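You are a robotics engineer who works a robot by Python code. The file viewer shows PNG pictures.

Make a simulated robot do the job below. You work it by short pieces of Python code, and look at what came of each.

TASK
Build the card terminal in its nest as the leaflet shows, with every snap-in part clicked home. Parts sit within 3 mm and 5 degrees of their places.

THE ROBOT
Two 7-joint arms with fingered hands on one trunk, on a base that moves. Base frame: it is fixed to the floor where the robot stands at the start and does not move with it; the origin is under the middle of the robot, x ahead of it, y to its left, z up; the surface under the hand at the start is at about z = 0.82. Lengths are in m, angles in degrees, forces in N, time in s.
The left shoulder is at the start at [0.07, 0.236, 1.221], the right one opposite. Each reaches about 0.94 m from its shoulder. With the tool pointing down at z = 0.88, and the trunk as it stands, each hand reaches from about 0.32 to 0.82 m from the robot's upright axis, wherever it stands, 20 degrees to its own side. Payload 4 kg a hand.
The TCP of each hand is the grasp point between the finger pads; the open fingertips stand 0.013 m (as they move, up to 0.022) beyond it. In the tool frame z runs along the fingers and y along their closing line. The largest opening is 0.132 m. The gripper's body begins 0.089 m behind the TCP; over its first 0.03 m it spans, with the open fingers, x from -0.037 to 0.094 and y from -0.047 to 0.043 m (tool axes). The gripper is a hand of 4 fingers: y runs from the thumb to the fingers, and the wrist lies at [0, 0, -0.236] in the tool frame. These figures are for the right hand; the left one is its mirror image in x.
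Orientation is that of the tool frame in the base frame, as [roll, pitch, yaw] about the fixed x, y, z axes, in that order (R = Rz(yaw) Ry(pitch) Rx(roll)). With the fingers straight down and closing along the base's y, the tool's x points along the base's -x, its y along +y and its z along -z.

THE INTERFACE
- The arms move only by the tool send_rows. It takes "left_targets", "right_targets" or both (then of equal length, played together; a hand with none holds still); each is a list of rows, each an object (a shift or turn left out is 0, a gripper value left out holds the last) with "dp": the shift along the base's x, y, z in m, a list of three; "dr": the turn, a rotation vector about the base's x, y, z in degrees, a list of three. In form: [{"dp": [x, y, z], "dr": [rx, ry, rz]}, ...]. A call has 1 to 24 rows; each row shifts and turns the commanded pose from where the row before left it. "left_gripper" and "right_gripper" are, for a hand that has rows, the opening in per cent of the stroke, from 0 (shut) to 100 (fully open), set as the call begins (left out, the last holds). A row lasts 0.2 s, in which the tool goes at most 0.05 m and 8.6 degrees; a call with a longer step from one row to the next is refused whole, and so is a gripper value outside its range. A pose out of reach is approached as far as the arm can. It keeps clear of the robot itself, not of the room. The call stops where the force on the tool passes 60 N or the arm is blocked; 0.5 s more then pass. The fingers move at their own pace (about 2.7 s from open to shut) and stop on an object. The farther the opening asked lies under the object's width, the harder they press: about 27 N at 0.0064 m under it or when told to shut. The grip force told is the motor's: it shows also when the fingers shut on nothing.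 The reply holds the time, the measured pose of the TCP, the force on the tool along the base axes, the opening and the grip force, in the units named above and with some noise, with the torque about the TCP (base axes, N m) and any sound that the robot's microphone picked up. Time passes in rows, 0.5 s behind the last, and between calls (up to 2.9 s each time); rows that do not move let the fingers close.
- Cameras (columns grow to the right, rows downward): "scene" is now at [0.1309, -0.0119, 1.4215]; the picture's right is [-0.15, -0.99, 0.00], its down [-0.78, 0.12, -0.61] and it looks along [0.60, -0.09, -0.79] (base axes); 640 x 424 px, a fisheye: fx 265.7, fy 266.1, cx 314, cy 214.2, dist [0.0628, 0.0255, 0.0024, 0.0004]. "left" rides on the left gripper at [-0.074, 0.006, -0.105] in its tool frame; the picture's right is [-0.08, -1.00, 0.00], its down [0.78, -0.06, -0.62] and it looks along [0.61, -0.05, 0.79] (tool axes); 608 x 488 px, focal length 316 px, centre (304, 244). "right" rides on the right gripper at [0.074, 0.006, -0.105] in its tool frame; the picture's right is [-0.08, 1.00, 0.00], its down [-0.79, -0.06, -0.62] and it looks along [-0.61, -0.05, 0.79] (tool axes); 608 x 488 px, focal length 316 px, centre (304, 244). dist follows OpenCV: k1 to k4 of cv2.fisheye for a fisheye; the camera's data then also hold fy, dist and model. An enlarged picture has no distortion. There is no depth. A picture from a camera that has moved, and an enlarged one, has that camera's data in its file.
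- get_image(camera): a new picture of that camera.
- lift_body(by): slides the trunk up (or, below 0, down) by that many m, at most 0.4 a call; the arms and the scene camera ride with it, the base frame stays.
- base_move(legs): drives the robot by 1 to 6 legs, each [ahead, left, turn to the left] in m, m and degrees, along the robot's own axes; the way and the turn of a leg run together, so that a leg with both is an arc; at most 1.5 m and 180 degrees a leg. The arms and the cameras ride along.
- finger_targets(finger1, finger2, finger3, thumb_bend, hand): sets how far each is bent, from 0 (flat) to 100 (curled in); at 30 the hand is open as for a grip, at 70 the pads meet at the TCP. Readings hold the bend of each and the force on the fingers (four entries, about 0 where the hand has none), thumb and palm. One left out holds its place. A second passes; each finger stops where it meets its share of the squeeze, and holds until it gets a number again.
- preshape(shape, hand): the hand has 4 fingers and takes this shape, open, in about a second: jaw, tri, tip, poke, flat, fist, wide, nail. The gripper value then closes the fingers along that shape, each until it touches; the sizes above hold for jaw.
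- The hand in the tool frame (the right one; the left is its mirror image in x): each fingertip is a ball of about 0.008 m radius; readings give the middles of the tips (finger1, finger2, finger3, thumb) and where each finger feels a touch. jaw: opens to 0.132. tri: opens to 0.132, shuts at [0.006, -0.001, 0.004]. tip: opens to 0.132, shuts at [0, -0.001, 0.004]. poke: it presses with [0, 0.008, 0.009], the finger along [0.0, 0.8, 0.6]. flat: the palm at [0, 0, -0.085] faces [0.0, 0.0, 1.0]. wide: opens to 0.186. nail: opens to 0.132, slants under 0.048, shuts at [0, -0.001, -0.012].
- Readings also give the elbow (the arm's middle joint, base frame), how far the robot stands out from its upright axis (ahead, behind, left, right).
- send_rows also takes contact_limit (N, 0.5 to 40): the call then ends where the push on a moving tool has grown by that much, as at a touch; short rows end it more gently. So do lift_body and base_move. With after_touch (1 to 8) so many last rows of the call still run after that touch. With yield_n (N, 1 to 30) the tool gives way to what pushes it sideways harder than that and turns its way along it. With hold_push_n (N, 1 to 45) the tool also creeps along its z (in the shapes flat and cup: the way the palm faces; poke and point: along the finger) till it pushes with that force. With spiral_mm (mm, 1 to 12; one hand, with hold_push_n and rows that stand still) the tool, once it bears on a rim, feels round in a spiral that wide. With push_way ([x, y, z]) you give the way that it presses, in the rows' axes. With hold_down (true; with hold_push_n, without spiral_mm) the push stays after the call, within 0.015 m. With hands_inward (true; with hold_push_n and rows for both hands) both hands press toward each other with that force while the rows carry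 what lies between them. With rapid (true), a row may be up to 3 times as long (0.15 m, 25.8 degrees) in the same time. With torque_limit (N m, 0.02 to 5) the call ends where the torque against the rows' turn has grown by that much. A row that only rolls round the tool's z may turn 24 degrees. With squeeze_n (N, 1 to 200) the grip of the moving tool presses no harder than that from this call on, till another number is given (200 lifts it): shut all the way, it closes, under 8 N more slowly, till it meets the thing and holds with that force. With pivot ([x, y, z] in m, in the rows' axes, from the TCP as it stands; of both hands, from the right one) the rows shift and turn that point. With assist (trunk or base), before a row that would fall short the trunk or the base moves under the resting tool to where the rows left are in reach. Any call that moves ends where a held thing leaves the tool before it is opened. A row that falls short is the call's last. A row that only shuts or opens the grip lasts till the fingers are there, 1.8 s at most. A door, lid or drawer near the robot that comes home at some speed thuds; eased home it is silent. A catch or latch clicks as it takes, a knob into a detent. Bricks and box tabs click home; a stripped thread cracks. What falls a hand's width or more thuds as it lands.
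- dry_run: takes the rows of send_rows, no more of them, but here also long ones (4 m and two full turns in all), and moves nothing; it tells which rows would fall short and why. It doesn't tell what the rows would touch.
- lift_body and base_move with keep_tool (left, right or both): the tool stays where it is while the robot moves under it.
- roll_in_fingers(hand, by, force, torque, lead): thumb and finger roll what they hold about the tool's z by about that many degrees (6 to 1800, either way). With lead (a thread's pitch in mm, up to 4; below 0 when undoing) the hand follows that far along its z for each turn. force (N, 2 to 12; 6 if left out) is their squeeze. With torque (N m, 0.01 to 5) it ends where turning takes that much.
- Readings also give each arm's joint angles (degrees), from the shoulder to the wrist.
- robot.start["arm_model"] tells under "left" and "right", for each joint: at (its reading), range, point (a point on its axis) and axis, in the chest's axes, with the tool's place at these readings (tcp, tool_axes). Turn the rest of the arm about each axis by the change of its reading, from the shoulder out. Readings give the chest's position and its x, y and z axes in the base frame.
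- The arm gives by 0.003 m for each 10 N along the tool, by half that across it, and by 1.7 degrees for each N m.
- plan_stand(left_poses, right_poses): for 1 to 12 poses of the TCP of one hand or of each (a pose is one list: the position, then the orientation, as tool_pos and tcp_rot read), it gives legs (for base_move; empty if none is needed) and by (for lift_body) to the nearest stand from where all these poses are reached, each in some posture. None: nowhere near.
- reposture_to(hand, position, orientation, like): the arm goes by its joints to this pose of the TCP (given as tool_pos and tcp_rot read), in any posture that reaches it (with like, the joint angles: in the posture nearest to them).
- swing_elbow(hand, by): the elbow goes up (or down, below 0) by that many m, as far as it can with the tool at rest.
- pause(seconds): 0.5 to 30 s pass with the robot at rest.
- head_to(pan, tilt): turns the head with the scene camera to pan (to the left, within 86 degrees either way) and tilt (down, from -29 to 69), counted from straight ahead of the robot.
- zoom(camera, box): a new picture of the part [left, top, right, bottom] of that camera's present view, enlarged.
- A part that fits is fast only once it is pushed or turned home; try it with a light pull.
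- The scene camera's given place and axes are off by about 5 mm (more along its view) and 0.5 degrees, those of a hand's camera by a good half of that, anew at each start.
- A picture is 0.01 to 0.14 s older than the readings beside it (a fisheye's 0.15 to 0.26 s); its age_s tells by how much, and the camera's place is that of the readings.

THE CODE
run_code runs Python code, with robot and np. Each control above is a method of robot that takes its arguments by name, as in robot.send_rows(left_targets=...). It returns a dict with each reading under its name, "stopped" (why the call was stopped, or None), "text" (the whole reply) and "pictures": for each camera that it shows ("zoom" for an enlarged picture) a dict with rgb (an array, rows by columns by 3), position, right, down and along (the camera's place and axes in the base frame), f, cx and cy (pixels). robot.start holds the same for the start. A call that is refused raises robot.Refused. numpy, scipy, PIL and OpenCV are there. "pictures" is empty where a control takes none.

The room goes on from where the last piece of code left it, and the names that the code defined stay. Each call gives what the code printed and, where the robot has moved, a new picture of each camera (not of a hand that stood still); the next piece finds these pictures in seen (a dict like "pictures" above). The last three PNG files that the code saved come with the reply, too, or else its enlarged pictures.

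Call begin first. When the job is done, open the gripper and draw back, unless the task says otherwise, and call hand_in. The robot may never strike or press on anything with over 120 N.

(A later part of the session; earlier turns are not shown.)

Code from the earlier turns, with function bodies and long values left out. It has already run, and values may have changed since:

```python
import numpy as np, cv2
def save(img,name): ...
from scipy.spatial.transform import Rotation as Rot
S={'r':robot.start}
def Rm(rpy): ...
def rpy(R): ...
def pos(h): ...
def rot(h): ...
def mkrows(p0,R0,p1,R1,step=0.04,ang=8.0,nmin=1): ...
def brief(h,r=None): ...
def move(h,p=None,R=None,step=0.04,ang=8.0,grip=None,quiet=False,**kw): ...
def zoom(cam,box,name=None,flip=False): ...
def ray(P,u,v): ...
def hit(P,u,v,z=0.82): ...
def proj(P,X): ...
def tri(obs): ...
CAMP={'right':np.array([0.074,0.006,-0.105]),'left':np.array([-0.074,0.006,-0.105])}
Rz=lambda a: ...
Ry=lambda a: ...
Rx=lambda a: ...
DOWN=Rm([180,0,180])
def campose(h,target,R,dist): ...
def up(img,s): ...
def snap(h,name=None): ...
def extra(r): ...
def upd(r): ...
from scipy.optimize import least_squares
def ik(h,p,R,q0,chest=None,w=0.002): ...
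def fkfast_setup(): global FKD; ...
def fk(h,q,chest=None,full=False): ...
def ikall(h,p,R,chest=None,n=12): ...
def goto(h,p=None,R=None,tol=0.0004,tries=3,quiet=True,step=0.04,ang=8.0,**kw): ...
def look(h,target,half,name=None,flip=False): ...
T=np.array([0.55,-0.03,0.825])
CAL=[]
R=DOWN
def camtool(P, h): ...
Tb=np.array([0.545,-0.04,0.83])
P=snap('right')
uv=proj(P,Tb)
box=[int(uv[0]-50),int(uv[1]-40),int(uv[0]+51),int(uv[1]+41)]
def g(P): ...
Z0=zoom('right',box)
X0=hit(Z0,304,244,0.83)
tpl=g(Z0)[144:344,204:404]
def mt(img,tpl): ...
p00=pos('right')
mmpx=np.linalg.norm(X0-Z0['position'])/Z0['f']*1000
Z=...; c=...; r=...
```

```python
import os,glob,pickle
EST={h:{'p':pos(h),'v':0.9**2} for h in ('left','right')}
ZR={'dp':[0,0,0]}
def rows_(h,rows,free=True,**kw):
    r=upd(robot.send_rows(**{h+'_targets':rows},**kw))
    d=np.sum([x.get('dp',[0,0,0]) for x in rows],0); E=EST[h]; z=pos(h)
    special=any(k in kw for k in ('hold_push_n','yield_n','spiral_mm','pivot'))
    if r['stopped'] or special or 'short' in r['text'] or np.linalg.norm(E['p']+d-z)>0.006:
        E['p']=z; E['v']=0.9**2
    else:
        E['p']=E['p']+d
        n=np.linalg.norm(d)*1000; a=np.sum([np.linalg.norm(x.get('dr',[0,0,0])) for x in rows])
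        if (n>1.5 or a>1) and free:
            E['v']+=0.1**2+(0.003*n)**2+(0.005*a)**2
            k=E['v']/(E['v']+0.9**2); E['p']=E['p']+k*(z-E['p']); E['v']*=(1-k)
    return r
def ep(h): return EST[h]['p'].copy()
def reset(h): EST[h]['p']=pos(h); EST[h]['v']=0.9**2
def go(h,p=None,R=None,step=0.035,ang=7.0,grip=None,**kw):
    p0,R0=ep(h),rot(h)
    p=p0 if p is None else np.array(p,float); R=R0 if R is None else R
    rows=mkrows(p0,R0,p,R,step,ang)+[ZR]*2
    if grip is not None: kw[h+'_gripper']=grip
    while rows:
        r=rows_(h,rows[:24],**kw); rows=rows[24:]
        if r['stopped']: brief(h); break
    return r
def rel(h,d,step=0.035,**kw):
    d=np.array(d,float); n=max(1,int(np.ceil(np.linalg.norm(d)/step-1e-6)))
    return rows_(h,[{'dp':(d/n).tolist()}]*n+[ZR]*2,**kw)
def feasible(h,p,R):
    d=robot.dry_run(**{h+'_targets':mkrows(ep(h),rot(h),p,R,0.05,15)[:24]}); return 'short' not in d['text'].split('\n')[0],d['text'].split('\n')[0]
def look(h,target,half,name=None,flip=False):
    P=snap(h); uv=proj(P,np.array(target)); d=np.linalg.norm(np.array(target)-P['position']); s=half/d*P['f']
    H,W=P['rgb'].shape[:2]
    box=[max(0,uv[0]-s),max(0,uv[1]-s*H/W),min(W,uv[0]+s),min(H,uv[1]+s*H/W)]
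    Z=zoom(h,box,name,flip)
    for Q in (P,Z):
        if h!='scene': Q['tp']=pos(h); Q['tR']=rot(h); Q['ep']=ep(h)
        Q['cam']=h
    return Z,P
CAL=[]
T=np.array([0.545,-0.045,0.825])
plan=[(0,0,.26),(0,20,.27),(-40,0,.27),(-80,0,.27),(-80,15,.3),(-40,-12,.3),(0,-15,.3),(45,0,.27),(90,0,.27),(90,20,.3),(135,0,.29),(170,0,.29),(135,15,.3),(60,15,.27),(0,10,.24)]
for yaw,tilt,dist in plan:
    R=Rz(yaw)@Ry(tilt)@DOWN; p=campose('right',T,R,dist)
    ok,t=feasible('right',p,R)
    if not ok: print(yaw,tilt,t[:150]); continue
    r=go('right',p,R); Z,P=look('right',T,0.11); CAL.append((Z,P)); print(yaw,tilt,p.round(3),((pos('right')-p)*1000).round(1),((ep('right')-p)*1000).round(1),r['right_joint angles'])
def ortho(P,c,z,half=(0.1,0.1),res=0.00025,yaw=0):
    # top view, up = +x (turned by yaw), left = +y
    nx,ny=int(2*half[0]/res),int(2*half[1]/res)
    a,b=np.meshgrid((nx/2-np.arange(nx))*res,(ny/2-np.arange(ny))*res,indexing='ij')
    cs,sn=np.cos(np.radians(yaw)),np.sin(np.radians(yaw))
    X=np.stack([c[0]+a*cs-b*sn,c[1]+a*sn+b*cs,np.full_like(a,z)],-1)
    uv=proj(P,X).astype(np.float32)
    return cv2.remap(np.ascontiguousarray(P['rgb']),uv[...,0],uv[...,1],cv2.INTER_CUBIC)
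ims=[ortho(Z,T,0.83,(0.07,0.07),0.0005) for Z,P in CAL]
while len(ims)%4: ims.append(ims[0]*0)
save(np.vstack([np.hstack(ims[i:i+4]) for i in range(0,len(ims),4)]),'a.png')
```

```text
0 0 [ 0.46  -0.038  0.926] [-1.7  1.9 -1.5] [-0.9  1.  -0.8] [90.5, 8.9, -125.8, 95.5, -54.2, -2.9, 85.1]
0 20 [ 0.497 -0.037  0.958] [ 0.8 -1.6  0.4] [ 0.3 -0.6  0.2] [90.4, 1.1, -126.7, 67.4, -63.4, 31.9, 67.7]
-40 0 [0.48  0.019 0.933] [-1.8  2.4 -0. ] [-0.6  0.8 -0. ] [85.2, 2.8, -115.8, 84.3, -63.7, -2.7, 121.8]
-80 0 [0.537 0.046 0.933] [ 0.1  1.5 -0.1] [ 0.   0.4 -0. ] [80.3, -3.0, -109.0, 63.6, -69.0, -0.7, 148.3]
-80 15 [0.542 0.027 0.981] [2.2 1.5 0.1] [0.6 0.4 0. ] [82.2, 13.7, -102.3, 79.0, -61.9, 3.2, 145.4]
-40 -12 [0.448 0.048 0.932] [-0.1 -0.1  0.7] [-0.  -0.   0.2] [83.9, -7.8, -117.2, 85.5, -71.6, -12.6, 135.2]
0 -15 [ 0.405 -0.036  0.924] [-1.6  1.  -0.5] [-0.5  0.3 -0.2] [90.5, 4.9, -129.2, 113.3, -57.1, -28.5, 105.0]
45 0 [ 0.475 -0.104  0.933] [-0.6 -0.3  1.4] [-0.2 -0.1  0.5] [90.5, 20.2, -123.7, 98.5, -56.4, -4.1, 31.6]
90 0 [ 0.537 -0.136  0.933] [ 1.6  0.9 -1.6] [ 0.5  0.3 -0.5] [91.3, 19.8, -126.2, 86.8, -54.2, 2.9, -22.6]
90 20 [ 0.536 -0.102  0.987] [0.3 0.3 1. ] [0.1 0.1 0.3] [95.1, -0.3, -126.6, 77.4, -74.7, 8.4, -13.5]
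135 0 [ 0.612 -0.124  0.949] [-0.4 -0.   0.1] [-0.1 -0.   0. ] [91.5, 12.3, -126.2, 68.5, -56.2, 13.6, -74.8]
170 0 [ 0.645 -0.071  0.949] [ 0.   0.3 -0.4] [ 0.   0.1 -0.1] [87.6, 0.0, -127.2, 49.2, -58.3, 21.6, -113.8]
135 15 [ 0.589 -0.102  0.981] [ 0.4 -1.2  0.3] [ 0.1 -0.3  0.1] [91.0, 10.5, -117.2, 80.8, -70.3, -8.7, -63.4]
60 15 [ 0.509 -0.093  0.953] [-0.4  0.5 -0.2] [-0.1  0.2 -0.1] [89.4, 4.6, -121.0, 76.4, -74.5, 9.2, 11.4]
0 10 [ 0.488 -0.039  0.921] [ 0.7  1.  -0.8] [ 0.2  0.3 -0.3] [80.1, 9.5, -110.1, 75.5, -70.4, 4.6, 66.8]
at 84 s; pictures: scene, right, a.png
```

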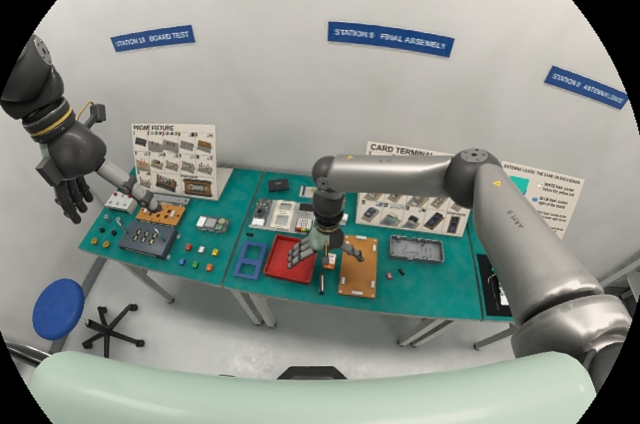

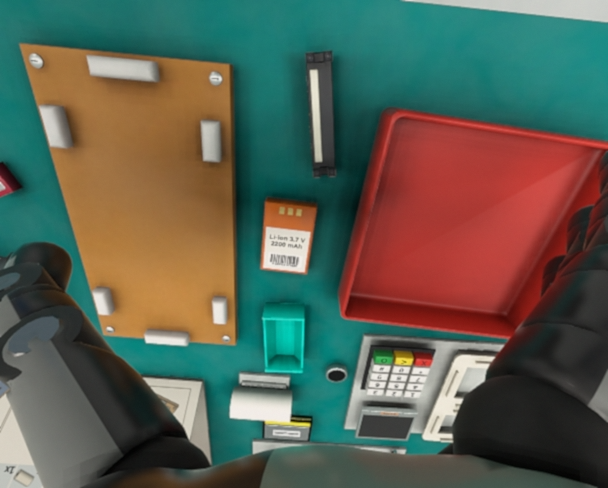

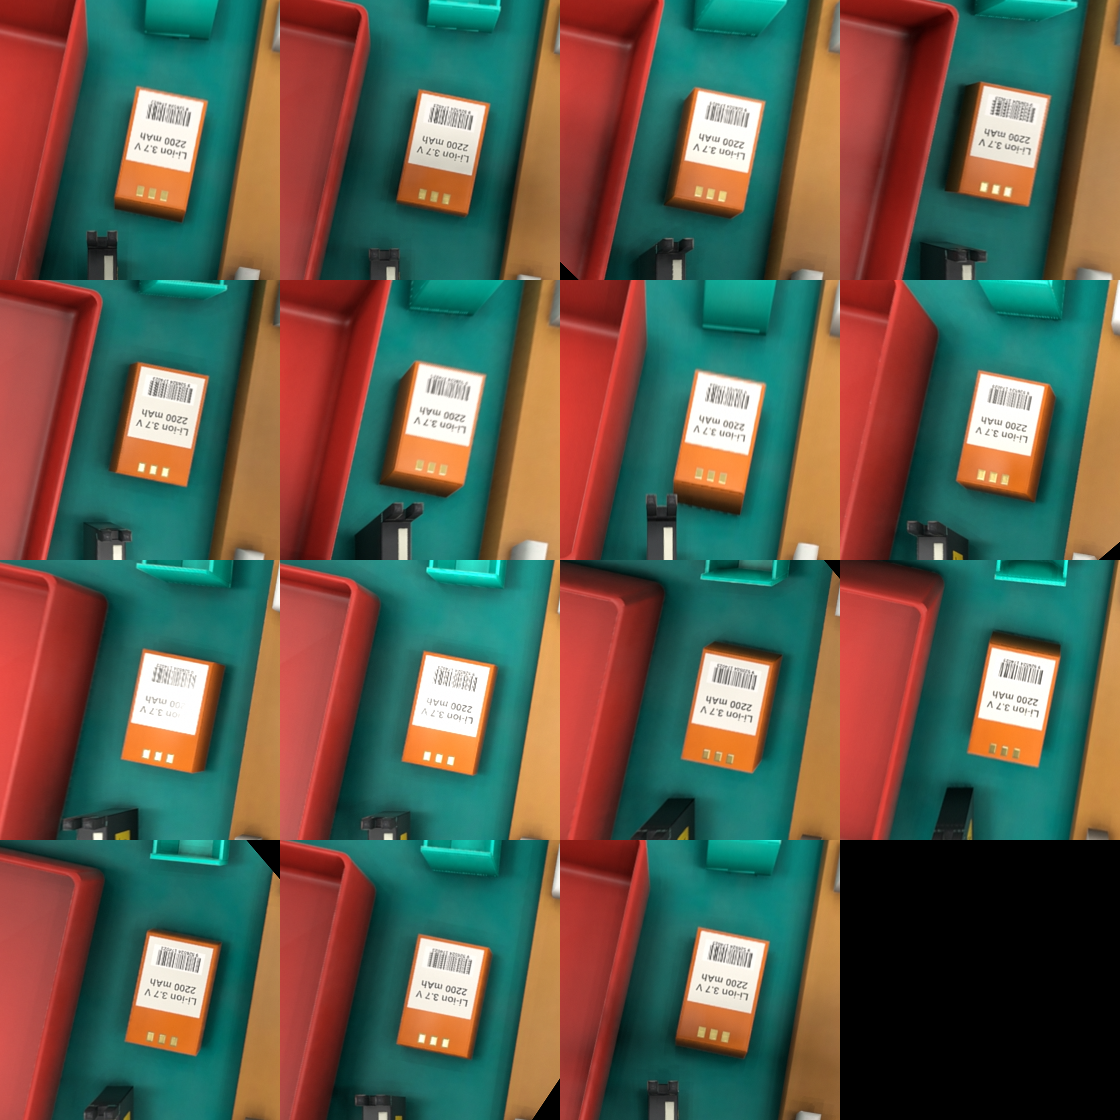

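```python
def Rc(P): 
    M=np.stack([P['right'],P['down'],P['along']],1); U,_,Vt=np.linalg.svd(M); return U@Vt
print(np.array([P['tR'].T@(P['position']-P['tp']) for Z,P in CAL]).std(0)*1000, np.array([P['tR'].T@(P['position']-P['tp']) for Z,P in CAL]).mean(0))
print(np.array([P['tR'].T@(P['position']-P['ep']) for Z,P in CAL]).std(0)*1000)
RTC={'right':Rot.from_matrix([P['tR'].T@Rc(P) for Z,P in CAL]).mean().as_matrix()}
print(RTC['right'].T, np.array([Rot.from_matrix(RTC['right'].T@P['tR'].T@Rc(P)).as_rotvec(degrees=True) for Z,P in CAL]).std(0))
def gray(im): return cv2.cvtColor(np.ascontiguousarray(im),cv2.COLOR_RGB2GRAY).astype(np.float32)
def findlm(Pref,P,X,half,search=0.008,res=0.0002,X2=None):
    X2=X if X2 is None else X2
    t=gray(ortho(Pref,X,X[2],(half,half),res)); im=gray(ortho(P,X2,X2[2],(half+search,half+search),res))
    x,y,s=mt(im,t); o=(im.shape[0]-t.shape[0])/2
    Y=np.array([X2[0]-(y-o)*res,X2[1]-(x-o)*res,X2[2]])
    return proj(P,Y),s
ref=CAL[-1][1]; refZ=CAL[-1][0]
LM=[(hit(ref,287,243,0.829),0.012,True),(hit(ref,290,211,0.829),0.008,True),(hit(ref,216,78,0.829),0.006,False),(hit(ref,36,62,0.829),0.006,False),(hit(ref,111,329,0.829),0.006,False),(hit(ref,222,339,0.829),0.006,False),(hit(ref,336,374,0.827),0.012,False),(hit(ref,400,383,0.835),0.015,False),(hit(ref,286,433,0.827),0.015,False)]
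OBS=[]
for j,(X,half,z) in enumerate(LM):
    row=[]
    for i,(Z,P) in enumerate(CAL):
        Q=Z if z else P
        uv=proj(Q,X)
        if not (8<uv[0]<600 and 8<uv[1]<480): row.append(None); continue
        uv,s=findlm(refZ if z else ref,Q,X,half); row.append(round(float(s),2))
        if s>0.7: OBS.append((i,j,Q,uv))
    print(j,X.round(3),row)
def bundle(h,views,OBS,X0,sp=0.6,fixcal=None):
    n=len(views); m=len(X0)
    def un(x): return x[:3],x[3:6],x[6],x[7:7+3*m].reshape(m,3),x[7+3*m:].reshape(n,6)
    def f(x):
        dr,c,fs,X,E=un(x); out=[]
        D=Rot.from_rotvec(dr,degrees=True).as_matrix(); Es=Rot.from_rotvec(E[:,3:],degrees=True).as_matrix()
        for i,j,Q,uv in OBS:
            R=Es[i]@Rc(views[i]); Rt=R@RTC[h].T
            pc=views[i]['ep']+E[i,:3]/1000+Rt@(CAMP[h]+c/1000)
            d=(R@D).T@(X[j]/1000-pc)
            out+=list((np.array([Q['cx'],Q['cy']])+Q['f']*(1+fs/100)*d[:2]/d[2]-uv)/0.4)
        return np.r_[out,E[:,:3].ravel()/sp,E[:,3:].ravel()/0.05,dr/0.5,c/4,fs/0.5]
    x0=np.r_[np.zeros(7),np.array(X0).ravel()*1000,np.zeros(6*n)]
    s=least_squares(f,x0,loss='soft_l1',f_scale=1.5); C=np.linalg.inv(s.jac.T@s.jac)
    return un(s.x),un(np.sqrt(np.diag(C))),f(s.x)[:2*len(OBS)]*0.4
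sol,sd,res=bundle('right',[P for Z,P in CAL],OBS,[l[0] for l in LM])
print(sol[:4],sd[:3]); print(sol[4].round(2)); print(np.median(np.abs(res)),np.abs(res).max())
```

```text
[1.2836 1.1906 0.7406] [ 0.0744  0.0061 -0.1055]
[1.6257 1.037  0.5667]
[[-0.0775  0.997  -0.0002]
 [-0.7846 -0.0612 -0.617 ]
 [-0.6151 -0.0476  0.787 ]] [0.0798 0.0703 0.0645]
0 [ 0.544 -0.056  0.829] [0.96, 0.94, 0.97, 0.95, 0.97, 0.94, 0.95, 0.97, 0.78, 0.88, 0.96, 0.95, 0.97, 0.96, 1.0]
1 [ 0.518 -0.052  0.829] [0.93, 0.97, 0.98, 0.96, 0.93, 0.92, 0.91, 0.97, 0.94, 0.95, 0.86, 0.8, 0.92, 0.94, 1.0]
2 [ 0.431 -0.087  0.829] [0.91, 0.97, 0.92, 0.9, 0.89, 0.88, 0.83, 0.93, 0.83, 0.86, 0.86, 0.86, 0.88, 0.88, 1.0]
3 [ 0.415 -0.19   0.829] [0.95, 0.97, 0.96, 0.89, 0.92, 0.91, 0.85, None, 0.75, 0.84, 0.82, 0.88, 0.84, None, 1.0]
4 [ 0.619 -0.222  0.829] [0.97, 0.97, 0.91, 0.91, 0.92, 0.81, 0.74, 0.97, None, 0.91, None, 0.85, None, 0.93, 1.0]
5 [ 0.637 -0.125  0.829] [0.98, 0.98, 0.96, 0.96, 0.96, 0.91, 0.82, 0.99, 0.93, 0.94, 0.89, 0.86, 0.91, 0.95, 1.0]
6 [ 0.692 -0.024  0.827] [0.98, 0.98, 0.98, 0.94, 0.94, 0.92, 0.87, 0.97, 0.92, 0.93, 0.8, 0.74, 0.86, 0.96, 1.0]
7 [0.698 0.036 0.835] [0.96, 0.97, 0.95, 0.95, 0.94, 0.92, 0.85, 0.95, 0.91, 0.95, 0.85, 0.82, 0.84, 0.96, 1.0]
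8 [ 0.786 -0.083  0.827] [0.94, 0.41, 0.97, 0.26, 0.66, 0.9, 0.79, 0.99, None, 0.95, None, None, None, -0.0, 1.0]
(array([-0.068 , -0.0753,  0.0667]), array([-1.3888, -2.1955,  0.3189]), np.float64(0.17567533278196867), array([[ 544.4922,  -58.4607,  831.6614],
       [ 519.4403,  -53.8691,  831.2816],
       [ 434.475 ,  -88.7026,  830.1623],
       [ 418.6427, -190.1659,  830.0216],
       [ 620.444 , -221.7154,  830.1076],
       [ 638.0883, -126.4653,  830.2178],
       [ 691.8943,  -26.1937,  828.2354],
       [ 689.9022,   30.8682,  842.2906],
       [ 782.94  ,  -84.0754,  828.9805]])) (array([0.0577, 0.1073, 0.1535]), array([1.502 , 0.5508, 2.0723]), np.float64(0.25049622432169893))
[[-0.42  0.29 -0.2   0.01  0.03 -0.01]
 [ 0.11  0.06 -0.02 -0.01 -0.01  0.06]
 [-1.06  0.81 -0.3  -0.01  0.01 -0.01]
 [ 0.08 -0.29 -0.18  0.02 -0.02 -0.  ]
 [ 0.06  0.18  0.1   0.01 -0.    0.01]
 [ 0.89 -0.64  0.02 -0.01  0.02 -0.  ]
 [-1.    0.09  0.15  0.01 -0.02  0.  ]
 [-0.13 -0.37  0.7   0.01 -0.02  0.02]
 [ 0.39  0.69 -0.09  0.01  0.01 -0.06]
 [ 1.22 -0.37  0.16 -0.01 -0.01 -0.02]
 [-0.48 -0.2  -0.72 -0.01  0.01 -0.01]
 [-0.2   0.12  0.16 -0.01 -0.   -0.05]
 [-0.42 -0.11 -0.32 -0.01  0.01  0.09]
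 [ 0.19 -0.31  0.41 -0.   -0.   -0.06]
 [ 1.17  0.21  0.12 -0.   -0.02  0.12]]
0.1345886410982473 10.31951970355209
at 84 s; pictures: none, as the robot has not moved
```

```python
r=go('right',[0.47,-0.10,1.0],DOWN)
r=go('right',[0.38,-0.48,1.15],DOWN)
Ps0=robot.start['pictures']['scene']
for uv in [(183,273),(497,274),(210,141),(228,323),(240,321),(253,323),(402,322),(413,321),(140,310),(482,315),(195,280),(210,280),(425,283),(440,283)]:
    print(uv,hit(Ps0,*uv,0.82).round(3),hit(Ps0,*uv,0.0).round(3))
Z=zoom('scene',[225,165,455,315],'a.png')
im=ortho(Z,[0.64,-0.08],0.825,(0.32,0.42),0.0008)
def grid(im,c,half,res,stepm=0.05,yaw=0):
    im=np.ascontiguousarray(im).copy(); H,W=im.shape[:2]
    for x in np.arange(np.ceil((c[0]-half[0])/stepm)*stepm,c[0]+half[0],stepm):
        v=int(round(H/2-(x-c[0])/res)); cv2.line(im,(0,v),(8,v),(255,255,0),1); cv2.putText(im,'%.3f'%x,(10,v+4),0,0.4,(255,255,0),1)
    for y in np.arange(np.ceil((c[1]-half[1])/stepm)*stepm,c[1]+half[1],stepm):
        u=int(round(W/2-(y-c[1])/res)); cv2.line(im,(u,0),(u,8),(255,255,0),1); cv2.putText(im,'%.3f'%y,(u-20,22),0,0.4,(255,255,0),1)
    return im
save(grid(im,[0.64,-0.08],(0.32,0.42),0.0008),'a.png')
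```

```text
>> right hand out of reach, approached as far as the arm can: row 11 (row 11: joint 3, 5 at its end (1 is at the shoulder); short by 0.009 m and 0.0 degrees)
(183, 273) [0.449 0.287 0.82 ] [0.883 0.694 0.   ]
(497, 274) [ 0.309 -0.55   0.82 ] [ 0.553 -1.283  0.   ]
(210, 141) [1.011 0.27  0.82 ] [2.21  0.654 0.   ]
(228, 323) [0.307 0.161 0.82 ] [0.548 0.398 0.   ]
(240, 321) [0.31  0.133 0.82 ] [0.554 0.33  0.   ]
(253, 323) [0.302 0.103 0.82 ] [0.535 0.259 0.   ]
(402, 322) [ 0.25  -0.235  0.82 ] [ 0.412 -0.54  -0.   ]
(413, 321) [ 0.246 -0.262  0.82 ] [ 0.404 -0.603  0.   ]
(140, 310) [0.354 0.399 0.82 ] [0.657 0.959 0.   ]
(482, 315) [ 0.216 -0.447  0.82 ] [ 0.331 -1.041  0.   ]
(195, 280) [0.426 0.251 0.82 ] [0.828 0.608 0.   ]
(210, 280) [0.422 0.21  0.82 ] [0.819 0.511 0.   ]
(425, 283) [ 0.333 -0.325  0.82 ] [ 0.607 -0.752  0.   ]
(440, 283) [ 0.324 -0.366  0.82 ] [ 0.587 -0.848  0.   ]
at 88 s; pictures: scene, right, a.png
```

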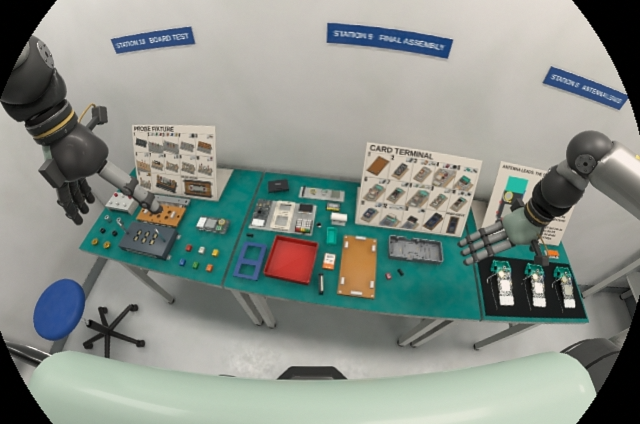

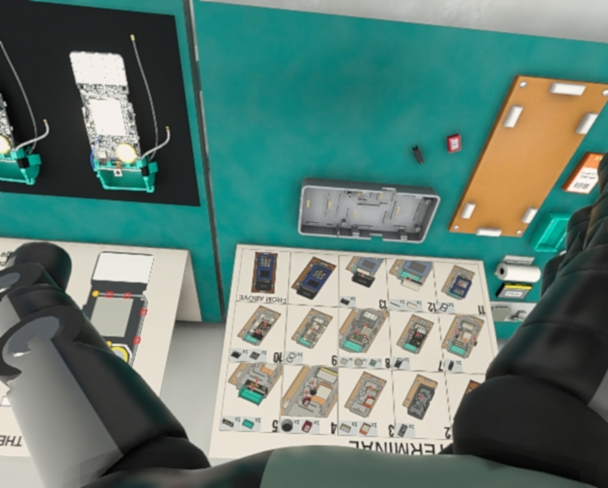

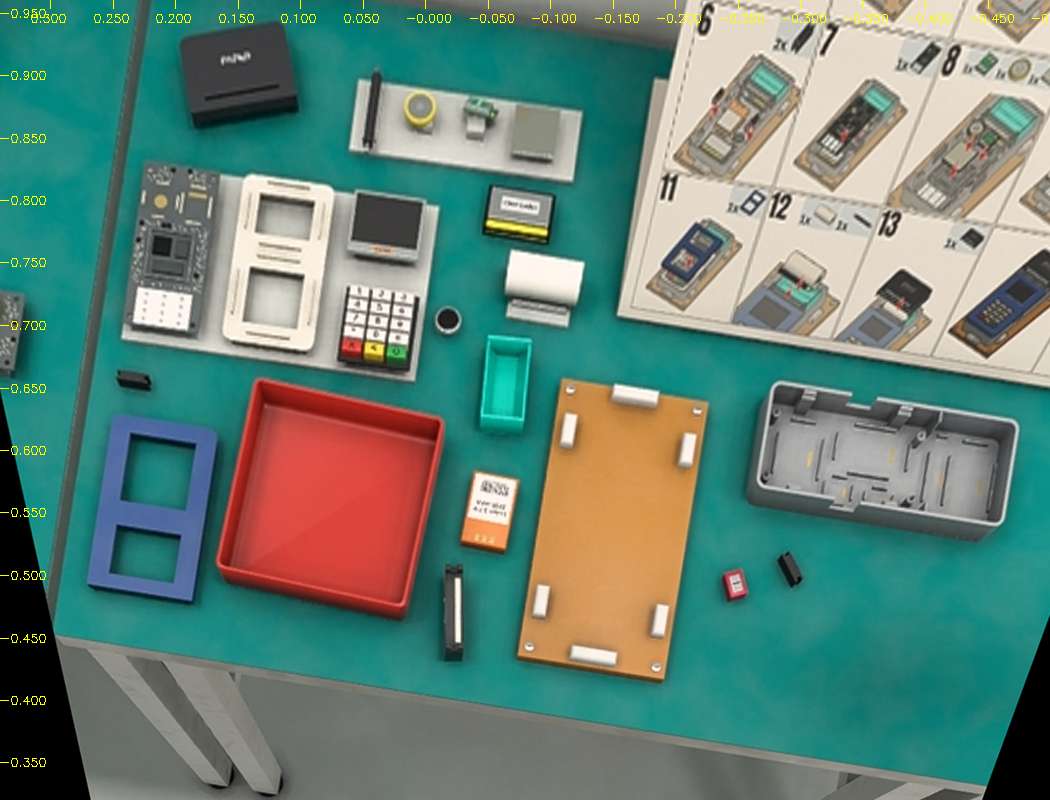

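```python
r=go('right',[0.45,-0.35,1.15],DOWN)
TH=-9.5
def W(u,v,z): return Rz(TH)@np.array([u,v,z])
def TB(p): return Rz(TH).T@np.array(p)
tgt=W(0.10,-0.06,0); print(tgt)
r=upd(robot.base_move(legs=[[0,float(tgt[1]),0],[float(tgt[0]),0,0],[0,0,TH]])); print(r['robot x, y, heading'],r['chest position'],r['chest axes']); brief('left'); brief('right')
reset('left');reset('right')
def fk(h,q,chest=None,full=False):
    K,K2,PT,at,tcp,ax=FKD[h]; th=np.radians(np.asarray(q)-at)
    Ri=np.eye(3)+np.sin(th)[:,None,None]*K+(1-np.cos(th))[:,None,None]*K2
    Rr=np.array(S['r']['chest axes']).T; t=np.zeros(3); pts=[]
    for i in range(7):
        pts.append(Rr@PT[i]+t); t=Rr@(PT[i]-Ri[i]@PT[i])+t; Rr=Rr@Ri[i]
    c=np.array(S['r']['chest position']) if chest is None else np.array(chest)
    if full: return Rr@tcp+t+c,Rr@ax,np.array(pts)+c
    return Rr@tcp+t+c,Rr@ax
for h in ('left','right'): print(fk(h,r[h+'_joint angles'])[0]-pos(h))
```

```text
[ 0.0887 -0.0757  0.    ]
[0.0901, -0.0732, -9.4] [0.0959, -0.0775, 1.4204] [[0.9866, -0.1629, -0.0037], [0.1629, 0.9866, 0.0009], [0.0035, -0.0015, 1.0]]
left t 92.9 p [0.4981, 0.1727, 1.3418] rot [180.0, -0.2, 170.5] F [-0.7, -1.0, -0.5] w 0.1319 gf 0.1 stop None
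right t 92.9 p [0.4774, -0.4948, 1.1516] rot [179.8, -0.1, 170.3] F [0.3, 0.0, 0.1] w 0.1855 gf 0.0 stop None
[-0.0032  0.0015 -0.0001]
[-0.0025  0.0008  0.0004]
at 93 s; pictures: scene, right, left
```

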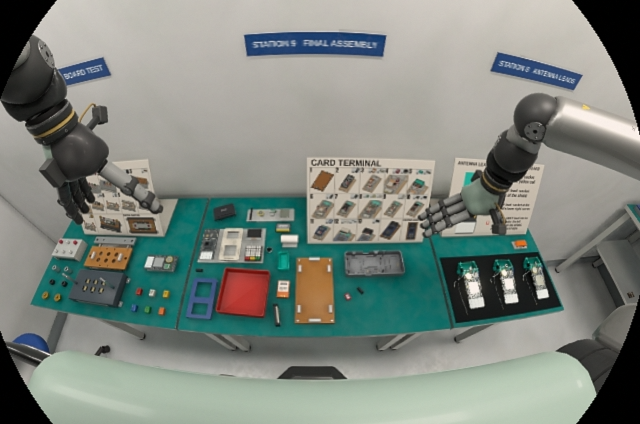

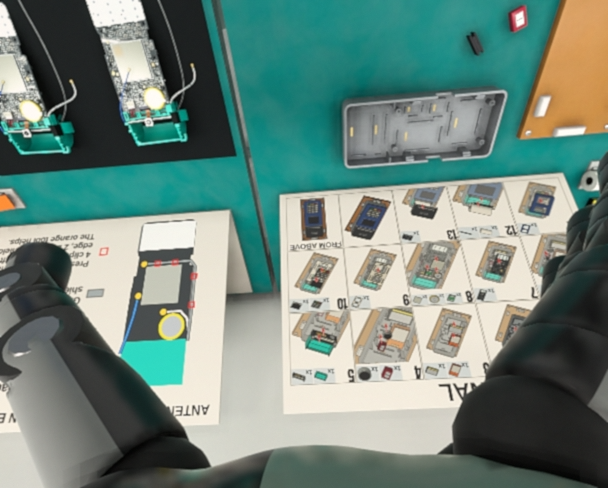

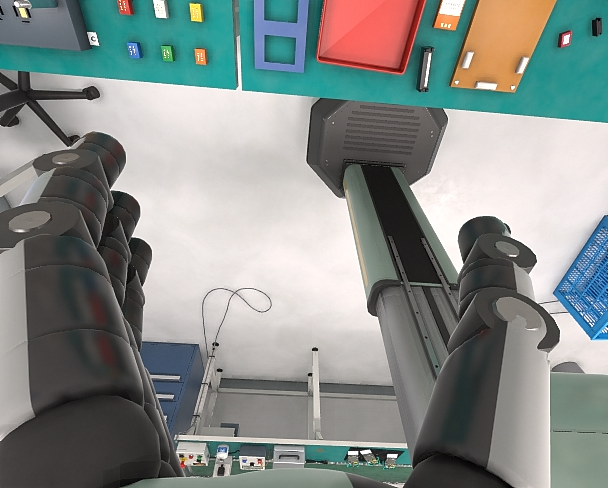

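```python
RT=Rz(TH)
def pos(h): return RT.T@np.array(S['r'][h+'_tool_pos'])
def rot(h): return RT.T@Rm(S['r'][h+'_tcp_rot'])
def force(h): return RT.T@np.array(S['r'][h+'_wrist_force'])
def torque(h): return RT.T@np.array(S['r'][h+'_wrist_torque'])
def tobase(rows): return [{k:(RT@np.array(v,float)).tolist() for k,v in x.items()} for x in rows]
def totab(P):
    P=dict(P)
    for k in ('position','right','down','along'): P[k]=RT.T@np.array(P[k])
    return P
def brief(h,r=None):
    r=S['r']
    print(h,'t',r['time'],'p',(pos(h)*1000).round(1),'ep',(ep(h)*1000).round(1),'yt',np.round(yawtilt(h),1),'F',force(h).round(1),'T',torque(h).round(2),'w',r[h+'_grip_width'],'gf',r[h+'_gripper_force'],'stop',r['stopped'])
def rows_(h,rows,free=True,**kw):
    for k in ('push_way','pivot'):
        if k in kw: kw[k]=(RT@np.array(kw[k],float)).tolist()
    r=upd(robot.send_rows(**{h+'_targets':tobase(rows)},**kw))
    d=np.sum([x.get('dp',[0,0,0]) for x in rows],0); E=EST[h]; z=pos(h)
    special=any(k in kw for k in ('hold_push_n','yield_n','spiral_mm','pivot'))
    if r['stopped'] or special or 'short' in r['text'] or np.linalg.norm(E['p']+d-z)>0.006:
        E['p']=z; E['v']=0.9**2
    else:
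        E['p']=E['p']+d
        n=np.linalg.norm(d)*1000; a=np.sum([np.linalg.norm(x.get('dr',[0,0,0])) for x in rows])
        if (n>1.5 or a>1) and free:
            E['v']+=0.1**2+(0.003*n)**2+(0.005*a)**2
            k=E['v']/(E['v']+0.9**2); E['p']=E['p']+k*(z-E['p']); E['v']*=(1-k)
    return r
def ORI(h,yaw,tilt=0,roll=0): return Rz(yaw)@Ry(tilt)@Rx(roll)@(DOWN if h=='right' else Rz(180)@DOWN)
def yawtilt(h,R=None):
    M=(rot(h) if R is None else R)@ORI(h,0).T; y,t,ro=Rot.from_matrix(M).as_euler('ZYX',degrees=True)
    if h=='right' and y<-125: y+=360
    if h=='left' and y>125: y-=360
    return np.array([y,t,ro])
def pathrows(h,p,ytr,step=0.035,ang=7.0):
    p0,R0=ep(h),rot(h); a0=yawtilt(h); a1=np.array(list(ytr)+[0]*(3-len(ytr)),float); dp=np.array(p,float)-p0
    n=max(1,int(np.ceil(np.linalg.norm(dp)/step)),int(np.ceil(np.linalg.norm(a1-a0)/ang))); rows=[]; Rp=R0
    for i in range(1,n+1):
        R=ORI(h,*(a0+(a1-a0)*i/n)); rows.append({'dp':(dp/n).tolist(),'dr':Rot.from_matrix(R@Rp.T).as_rotvec(degrees=True).tolist()}); Rp=R
    return rows
def gy(h,p,ytr=None,step=0.035,ang=7.0,grip=None,**kw):
    p=ep(h) if p is None else p
    if ytr is None: ytr=yawtilt(h)
    if np.isscalar(ytr): ytr=[ytr]
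    rows=pathrows(h,p,ytr,step,ang)+[ZR]*2
    if grip is not None: kw[h+'_gripper']=grip
    while rows:
        r=rows_(h,rows[:24],**kw); rows=rows[24:]
        if r['stopped'] or 'short' in r['text']: brief(h); break
    return r
def feasible(h,p,ytr):
    if np.isscalar(ytr): ytr=[ytr]
    d=robot.dry_run(**{h+'_targets':tobase(pathrows(h,p,ytr,0.06,15)[:24])}); t=d['text'].split('\n')[0]; return 'short' not in t,t
CC={'right':dict(D=Rot.from_rotvec(sol[0],degrees=True).as_matrix(),c=sol[1]/1000,fs=0.0),'left':dict(D=np.eye(3),c=np.zeros(3),fs=0.0)}
def fixcam(P,h):
    P=totab(P); P['cam']=h
    if h=='scene': return P
    P['R0']=Rc(P); P['p0']=P['position']; P['f0']=P['f']; P['ep']=ep(h); P['tp']=pos(h); P['tR']=rot(h)
    return recal(P)
def recal(P):
    h=P['cam']; C=CC[h]; Rt=P['R0']@RTC[h].T; R=P['R0']@C['D']
    P['right'],P['down'],P['along']=R.T; P['position']=P['ep']+Rt@(CAMP[h]+C['c']); P['f']=P['f0']*(1+C['fs']/100); P['Rt']=Rt
    return P
Mx=np.diag([-1,1,1.]); RTC['left']=Mx@RTC['right']@np.diag([-1,1,1.])
RTC['left']=np.stack([[-0.0775,-0.997,0.0002],[0.7846,-0.0612,-0.617],[0.6151,-0.0476,0.787]],1); U,_,Vt=np.linalg.svd(RTC['left']); RTC['left']=U@Vt
def snap(h): return fixcam(robot.get_image(camera=h)['pictures'][h],h)
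def zoom(cam,box,name=None,flip=False):
    P=fixcam(robot.zoom(camera=cam,box=[int(b) for b in box])['pictures']['zoom'],cam)
    if name: save(P['rgb'][::-1,::-1] if flip else P['rgb'],name)
    return P
def look(h,target,half,name=None,flip=True,P=None):
    P=snap(h) if P is None else P; uv=proj(P,np.array(target)); d=np.linalg.norm(np.array(target)-P['position']); s=half/d*P['f']
    H,W=P['rgb'].shape[:2]
    box=[max(0,uv[0]-s),max(0,uv[1]-s*H/W),min(W,uv[0]+s),min(H,uv[1]+s*H/W)]
    return zoom(h,box,name,flip and h!='scene'),P
# convert old calibration views
for Z,P in CAL:
    for Q in (Z,P):
        Q.update(totab(Q)); Q['ep']=RT.T@Q['ep']; Q['tp']=RT.T@Q['tp']; Q['tR']=RT.T@Q['tR']; Q['R0']=Rc(Q); Q['p0']=Q['position']; Q['f0']=Q['f']; recal(Q)
reset('left');reset('right')
P=snap('left'); print(Rot.from_matrix(RTC['left'].T@P['tR'].T@P['R0']).as_rotvec(degrees=True)); print((P['tR'].T@P['R0']).T)
brief('left')
r=upd(robot.preshape(shape='wide',hand='left'))
print(feasible('left',[0.55,0.2,1.1],0))
r=gy('left',[0.55,0.22,1.15],-90); brief('left'); print(r['left_joint angles'])
r=gy('left',[0.55,0.2,1.05],0); brief('left'); print(r['left_joint angles'])
```

```text
[-0.0004  0.0355 -0.1843]
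[[-0.0804 -0.9968  0.0017]
 [ 0.7844 -0.0644 -0.617 ]
 [ 0.6151 -0.0482  0.787 ]]
left t 92.9 p [ 462.8  252.5 1341.8] ep [ 462.8  252.5 1341.8] yt [-180.    -0.2    0. ] F [-0.5 -1.1 -0.5] T [ 0.03 -0.    0.01] w 0.1319 gf 0.1 stop None
(True, 'every row is in reach')
left t 97.7 p [ 546.4  220.7 1147.3] ep [ 547.7  220.4 1148.3] yt [-89.9   0.2  -0.2] F [-0.2 -0.6  0.4] T [0.01 0.01 0.01] w 0.1852 gf 0.1 stop None
[127.7, 50.8, -131.1, 122.9, -69.2, 13.7, -23.9]
left t 100.9 p [ 549.8  199.9 1050.8] ep [ 549.9  199.9 1050.4] yt [ 0.  -0.2 -0. ] F [0.7 0.3 0.6] T [0.   0.03 0.04] w 0.1852 gf 0.0 stop None
[107.4, 49.1, -124.0, 118.7, -66.4, -0.1, 66.2]
at 101 s; pictures: scene, left
```

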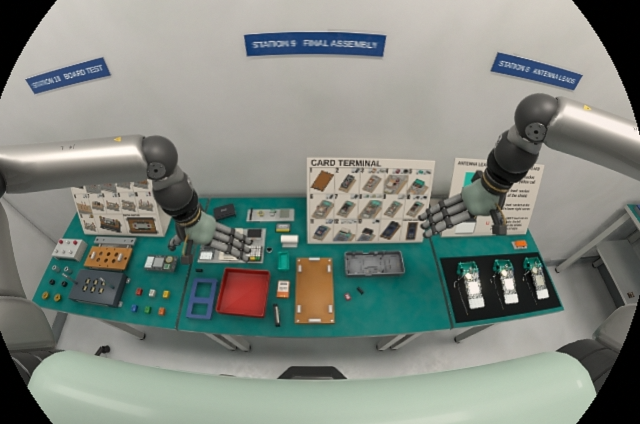

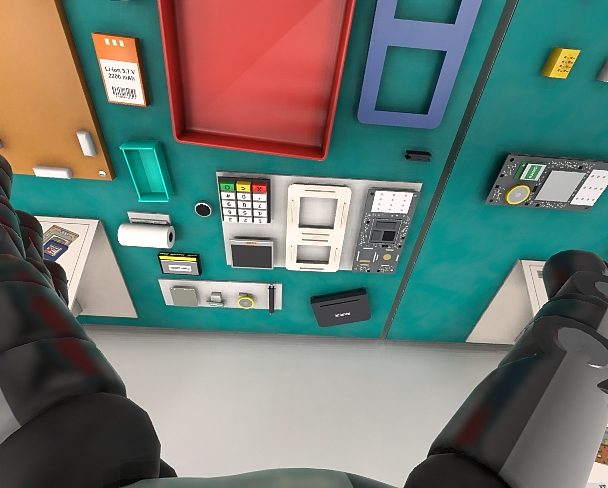

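```python
CALL=[]
plan=[((0.68,0.15),0,0,.28),((0.68,0.28),0,10,.26),((0.55,0.28),0,10,.28),((0.53,0.05),0,10,.28),((0.60,0.05),0,-10,.3),((0.68,0.15),40,0,.28),((0.66,0.15),80,0,.28),((0.66,0.15),80,15,.3),((0.8,0.13),0,0,.26),((0.68,0.15),-45,0,.28),((0.78,0.1),-60,0,.28),((0.66,0.15),-90,0,.28),((0.55,0.03),-90,10,.28),((0.62,0.15),-135,0,.29),((0.58,0.15),-175,0,.3),((0.6,0.15),-120,15,.3),((0.66,0.15),-50,15,.28),((0.66,0.15),0,20,.3)]
for (u,v),yaw,tilt,dist in plan:
    T=np.array([u,v,0.825]); R=ORI('left',yaw,tilt); p=campose('left',T,R,dist)
    ok,t=feasible('left',p,[yaw,tilt])
    if not ok: print(yaw,tilt,t[:150]); continue
    r=gy('left',p,[yaw,tilt]); Z,P=look('left',T,0.13); CALL.append((Z,P)); print(len(CALL)-1,yaw,tilt,p.round(3),((pos('left')-p)*1000).round(1),r['left_joint angles'])
for Z,P in CALL[:1]: save(Z['rgb'][::-1,::-1],'a.png')
save(CALL[1][0]['rgb'][::-1,::-1],'b.png')
save(CALL[8][0]['rgb'][::-1,::-1],'c.png')
```

```text
0 0 0 [0.583 0.142 0.941] [-0.2  1.6  1. ] [92.5, 34.0, -125.6, 102.0, -56.1, -4.8, 65.7]
1 0 10 [0.614 0.273 0.939] [0.6 0.8 0.2] [91.4, 40.3, -126.6, 81.8, -61.8, 12.3, 41.7]
2 0 10 [0.475 0.272 0.956] [ 0.  -1.5 -1.8] [92.9, 58.5, -124.1, 113.5, -66.3, -2.8, 52.5]
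3 0 10 [0.455 0.042 0.956] [-1.8  0.  -0.3] [86.0, 25.6, -114.8, 115.3, -67.5, -4.6, 87.7]
4 0 -10 [0.47  0.041 0.936] [ 1.5 -0.5 -0.6] [83.7, 22.8, -119.3, 122.8, -67.0, -31.7, 97.3]
5 40 0 [0.611 0.082 0.941] [ 0.  -1.3  1.2] [83.4, 27.7, -110.1, 93.0, -66.7, -7.3, 104.7]
6 80 0 [0.651 0.053 0.941] [-1.3 -0.4 -0.2] [79.8, 21.5, -103.4, 80.4, -71.5, -6.6, 139.1]
7 80 15 [0.657 0.078 0.981] [ 0.5 -1.1  0.8] [80.3, 34.5, -98.5, 85.0, -65.5, 4.5, 129.6]
8 0 0 [0.715 0.123 0.926] [-0.3  0.6 -0.4] [86.6, 18.8, -122.5, 65.8, -57.5, 10.2, 51.0]
9 -45 0 [0.606 0.213 0.941] [-0.5  1.  -0.2] [92.3, 42.1, -124.8, 97.6, -56.7, -2.7, 8.8]
10 -60 0 [0.725 0.18  0.941] [-1.1  1.3 -0.7] [89.5, 24.1, -125.2, 66.5, -56.4, 12.9, -13.6]
11 -90 0 [0.652 0.247 0.941] [ 0.6 -0.4  0.3] [92.7, 40.1, -126.0, 86.0, -55.9, 4.2, -43.7]
12 -90 10 [0.542 0.105 0.956] [-0.3  1.8 -0.1] [91.4, 23.8, -121.3, 107.7, -70.1, -9.5, -7.1]
13 -135 0 [0.687 0.229 0.949] [ 0.4 -0.3  1.3] [93.2, 34.1, -126.7, 78.7, -55.9, 8.9, -88.7]
14 -175 0 [0.688 0.168 0.957] [-0.3 -0.2 -0.1] [94.0, 27.2, -127.2, 79.9, -55.7, 8.8, -120.4]
15 -120 15 [0.628 0.216 0.981] [-0.4  0.2  0.2] [93.4, 36.9, -120.2, 101.1, -69.9, -15.2, -56.0]
16 -50 15 [0.613 0.193 0.962] [ 1.1 -0.2  0.4] [90.8, 26.6, -121.4, 84.0, -74.1, 5.6, 6.8]
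17 0 20 [0.603 0.141 0.987] [ 0.7 -1.4 -1.4] [92.3, 24.1, -120.7, 78.1, -73.3, 23.7, 51.8]
at 135 s; pictures: scene, left, a.png, b.png, c.png
```

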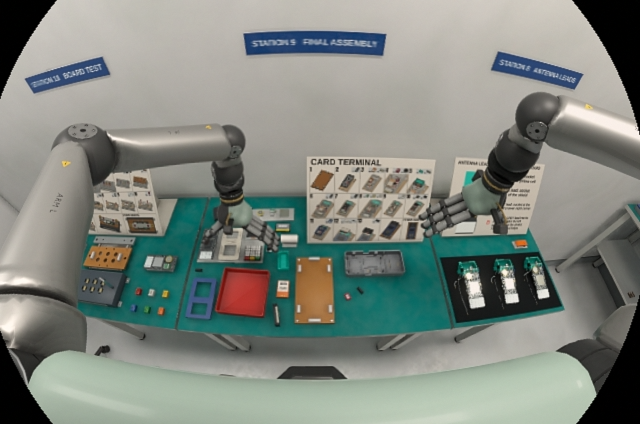

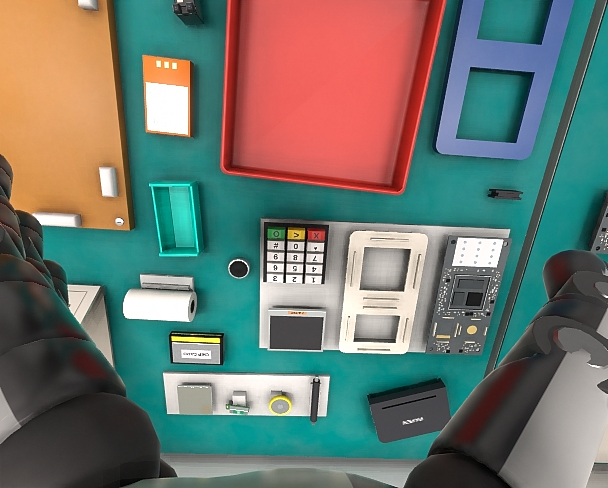

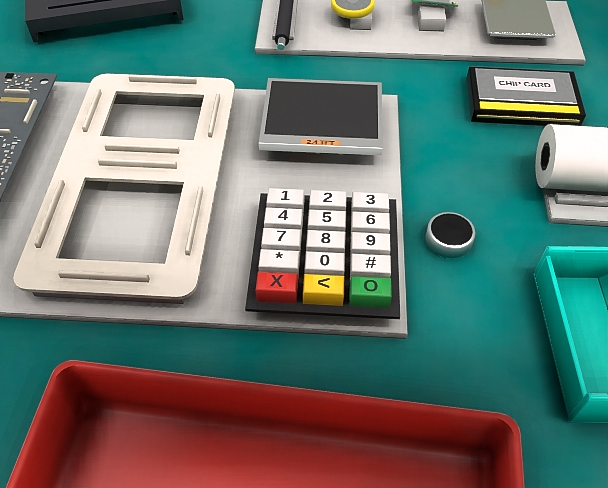

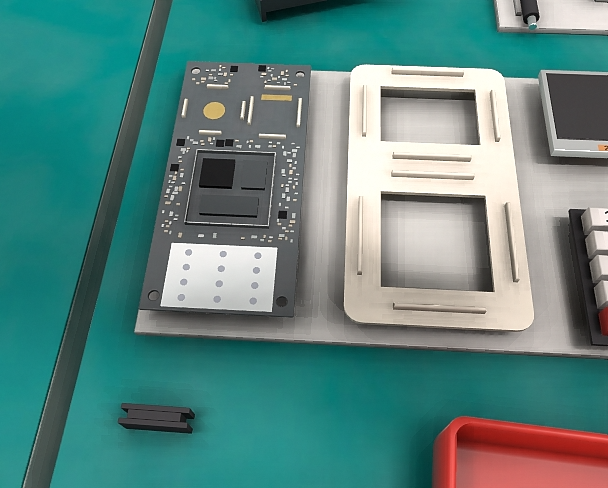

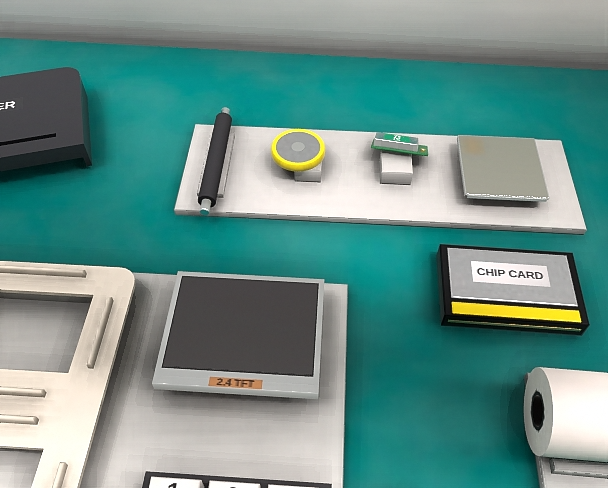

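```python
gy('left',[0.55,0.32,1.08],0)
gy('right',[0.50,-0.25,1.05],0)
CALR=list(CAL)
plan=[((0.6,-0.27),0,10,.28),((0.56,-0.15),0,15,.3),((0.6,-0.06),0,10,.3),((0.66,0.06),0,5,.3),((0.62,0.06),60,0,.3),((0.55,-0.1),90,10,.33)]
for (u,v),yaw,tilt,dist in plan:
    T=np.array([u,v,0.825]); R=ORI('right',yaw,tilt); p=campose('right',T,R,dist)
    ok,t=feasible('right',p,[yaw,tilt])
    if not ok: print(yaw,tilt,t[:150]); continue
    r=gy('right',p,[yaw,tilt]); Z,P=look('right',T,0.13); CALR.append((Z,P))
ALLV=CALR+CALL
ref=CALL[17][1]
LM=[(RT.T@(sol[3][j]/1000),LM[j][1]) for j in range(9)]
LM+=[(hit(ref,477,251,0.836),0.014),(hit(ref,471,329,0.836),0.012),(hit(ref,412,421,0.835),0.015),(hit(ref,296,313,0.838),0.009),(hit(ref,280,405,0.838),0.01),(hit(ref,296,234,0.842),0.009)]
def bestview(v,X):
    Z,P=v; uv=proj(Z,X)
    if 25<uv[0]<583 and 25<uv[1]<463: return Z
    uv=proj(P,X)
    if 10<uv[0]<598 and 10<uv[1]<440 and (np.array(X)-P['position'])@P['along']>0: return P
def gather(LM):
    OBS=[]
    for j,(X,half) in enumerate(LM):
        rv=CAL[-1] if j<6 else CALL[17]
        Qr=bestview(rv,X); n=0
        for i,v in enumerate(ALLV):
            Q=bestview(v,X)
            if Q is None: continue
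            uv,s=findlm(Qr,Q,X,half,search=0.007)
            if s>0.8: OBS.append((i,j,Q,uv)); n+=1
        print(j,n,end='; ')
    return OBS
def bundle2(views,OBS,X0,sp=0.6):
    n=len(views); m=len(X0); hs=np.array([v['cam']=='left' for v in views]).astype(int)
    I=np.array([o[0] for o in OBS]); J=np.array([o[1] for o in OBS]); UV=np.array([o[3] for o in OBS]); C0=np.array([[o[2]['cx'],o[2]['cy']] for o in OBS]); F=np.array([o[2]['f0'] for o in OBS])
    R0=np.array([v['R0'] for v in views]); EP=np.array([v['ep'] for v in views]); RT_=np.array([RTC['right'],RTC['left']]); CP=np.array([CAMP['right'],CAMP['left']])
    def un(x): return x[:14].reshape(2,7),x[14:14+3*m].reshape(m,3),x[14+3*m:].reshape(n,6)
    def f(x):
        C,X,E=un(x); D=Rot.from_rotvec(C[:,:3],degrees=True).as_matrix(); R=Rot.from_rotvec(E[:,3:],degrees=True).as_matrix()@R0
        pc=EP+E[:,:3]/1000+np.einsum('nij,nj->ni',R@RT_[hs].transpose(0,2,1),CP[hs]+C[hs,3:6]/1000)
        d=np.einsum('nji,nj->ni',(R@D[hs])[I],X[J]/1000-pc[I])
        e=(C0+(F*(1+C[hs[I],6]/100))[:,None]*d[:,:2]/d[:,2:]-UV)/0.3
        e=e/np.sqrt(np.sqrt(1+(e/1.5)**2))
        return np.r_[e.ravel(),E[:,:3].ravel()/sp,E[:,3:].ravel()/0.08,C[:,:3].ravel()/0.5,C[:,3:6].ravel()/4,C[:,6]/0.5]
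    s=least_squares(f,np.r_[np.zeros(14),np.array(X0).ravel()*1000,np.zeros(6*n)]); Cv=np.linalg.inv(s.jac.T@s.jac)
    return un(s.x),un(np.sqrt(np.diag(Cv))),f(s.x)[:2*len(OBS)].reshape(-1,2)
for it in range(2):
    OBS=gather(LM)
    so,sd,res=bundle2([v[1] for v in ALLV],OBS,[l[0] for l in LM])
    OBS=[o for o,e in zip(OBS,res) if np.abs(e).max()<3]
    so,sd,res=bundle2([v[1] for v in ALLV],OBS,[l[0] for l in LM])
    for k,h in enumerate(('right','left')): CC[h]=dict(D=Rot.from_rotvec(so[0][k,:3],degrees=True).as_matrix(),c=so[0][k,3:6]/1000,fs=so[0][k,6])
    for v in ALLV:
        for Q in v: recal(Q)
    LM=[(so[1][j]/1000,LM[j][1]) for j in range(len(LM))]
    print(); print(so[0]); print(sd[0]); print(len(OBS),np.median(np.abs(res)))
print(so[1].round(1)); print(so[2].std(0),so[2][:15].mean(0),so[2][15:len(CALR)].mean(0),so[2][len(CALR):].mean(0))
```

```text
0 24; 1 31; 2 18; 3 16; 4 17; 5 23; 6 22; 7 34; 8 13; 9 17; 10 10; 11 9; 12 11; 13 13; 14 36; 
[[-0.0066 -0.0301 -0.0688 -2.1026 -2.4013  0.4989 -0.237 ]
 [ 0.352   0.1444 -0.3212  1.4712 -0.5719  2.1111  0.009 ]]
[[0.0423 0.0417 0.0469 0.4341 0.2513 0.7413 0.1639]
 [0.0383 0.0412 0.0488 0.3546 0.2243 0.7232 0.1452]]
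292 0.35528269792562883
0 27; 1 29; 2 18; 3 16; 4 24; 5 34; 6 23; 7 34; 8 14; 9 17; 10 10; 11 9; 12 11; 13 14; 14 36; 
[[ 0.0236 -0.0418 -0.0626 -2.4534 -2.3576  0.7618 -0.3663]
 [ 0.3531  0.1303 -0.3107  1.4696 -0.6342  2.1735  0.017 ]]
[[0.0412 0.0411 0.0466 0.4278 0.2489 0.7366 0.1622]
 [0.036  0.0395 0.0479 0.3379 0.2175 0.7144 0.1332]]
313 0.36542168104370615
[[ 548.5   33.7  831.6]
 [ 522.5   33.9  831.3]
 [ 445.4  -15.   830.3]
 [ 447.1 -117.5  830.3]
 [ 651.9 -113.   830.7]
 [ 652.1  -17.2  831. ]
 [ 684.4   90.   828.4]
 [ 672.8  144.9  842.7]
 [ 782.3   50.3  829.6]
 [ 654.3  310.5  833.9]
 [ 736.6  324.2  834.5]
 [ 854.8  284.3  836.9]
 [ 726.8  146.3  837.4]
 [ 840.5  137.2  836.1]
 [ 646.2  140.8  842.7]]
[0.5496 0.4918 0.3917 0.0378 0.0344 0.0538] [-0.2482  0.2195 -0.0576  0.0142 -0.0139  0.0103] [ 0.2483 -0.0195  0.1107  0.      0.0079 -0.0234] [ 0.1241 -0.1764  0.0112 -0.0019  0.0065  0.0002]
at 150 s; pictures: scene, right, left, 276_zoom.png, 280_zoom.png, 284_zoom.png
```

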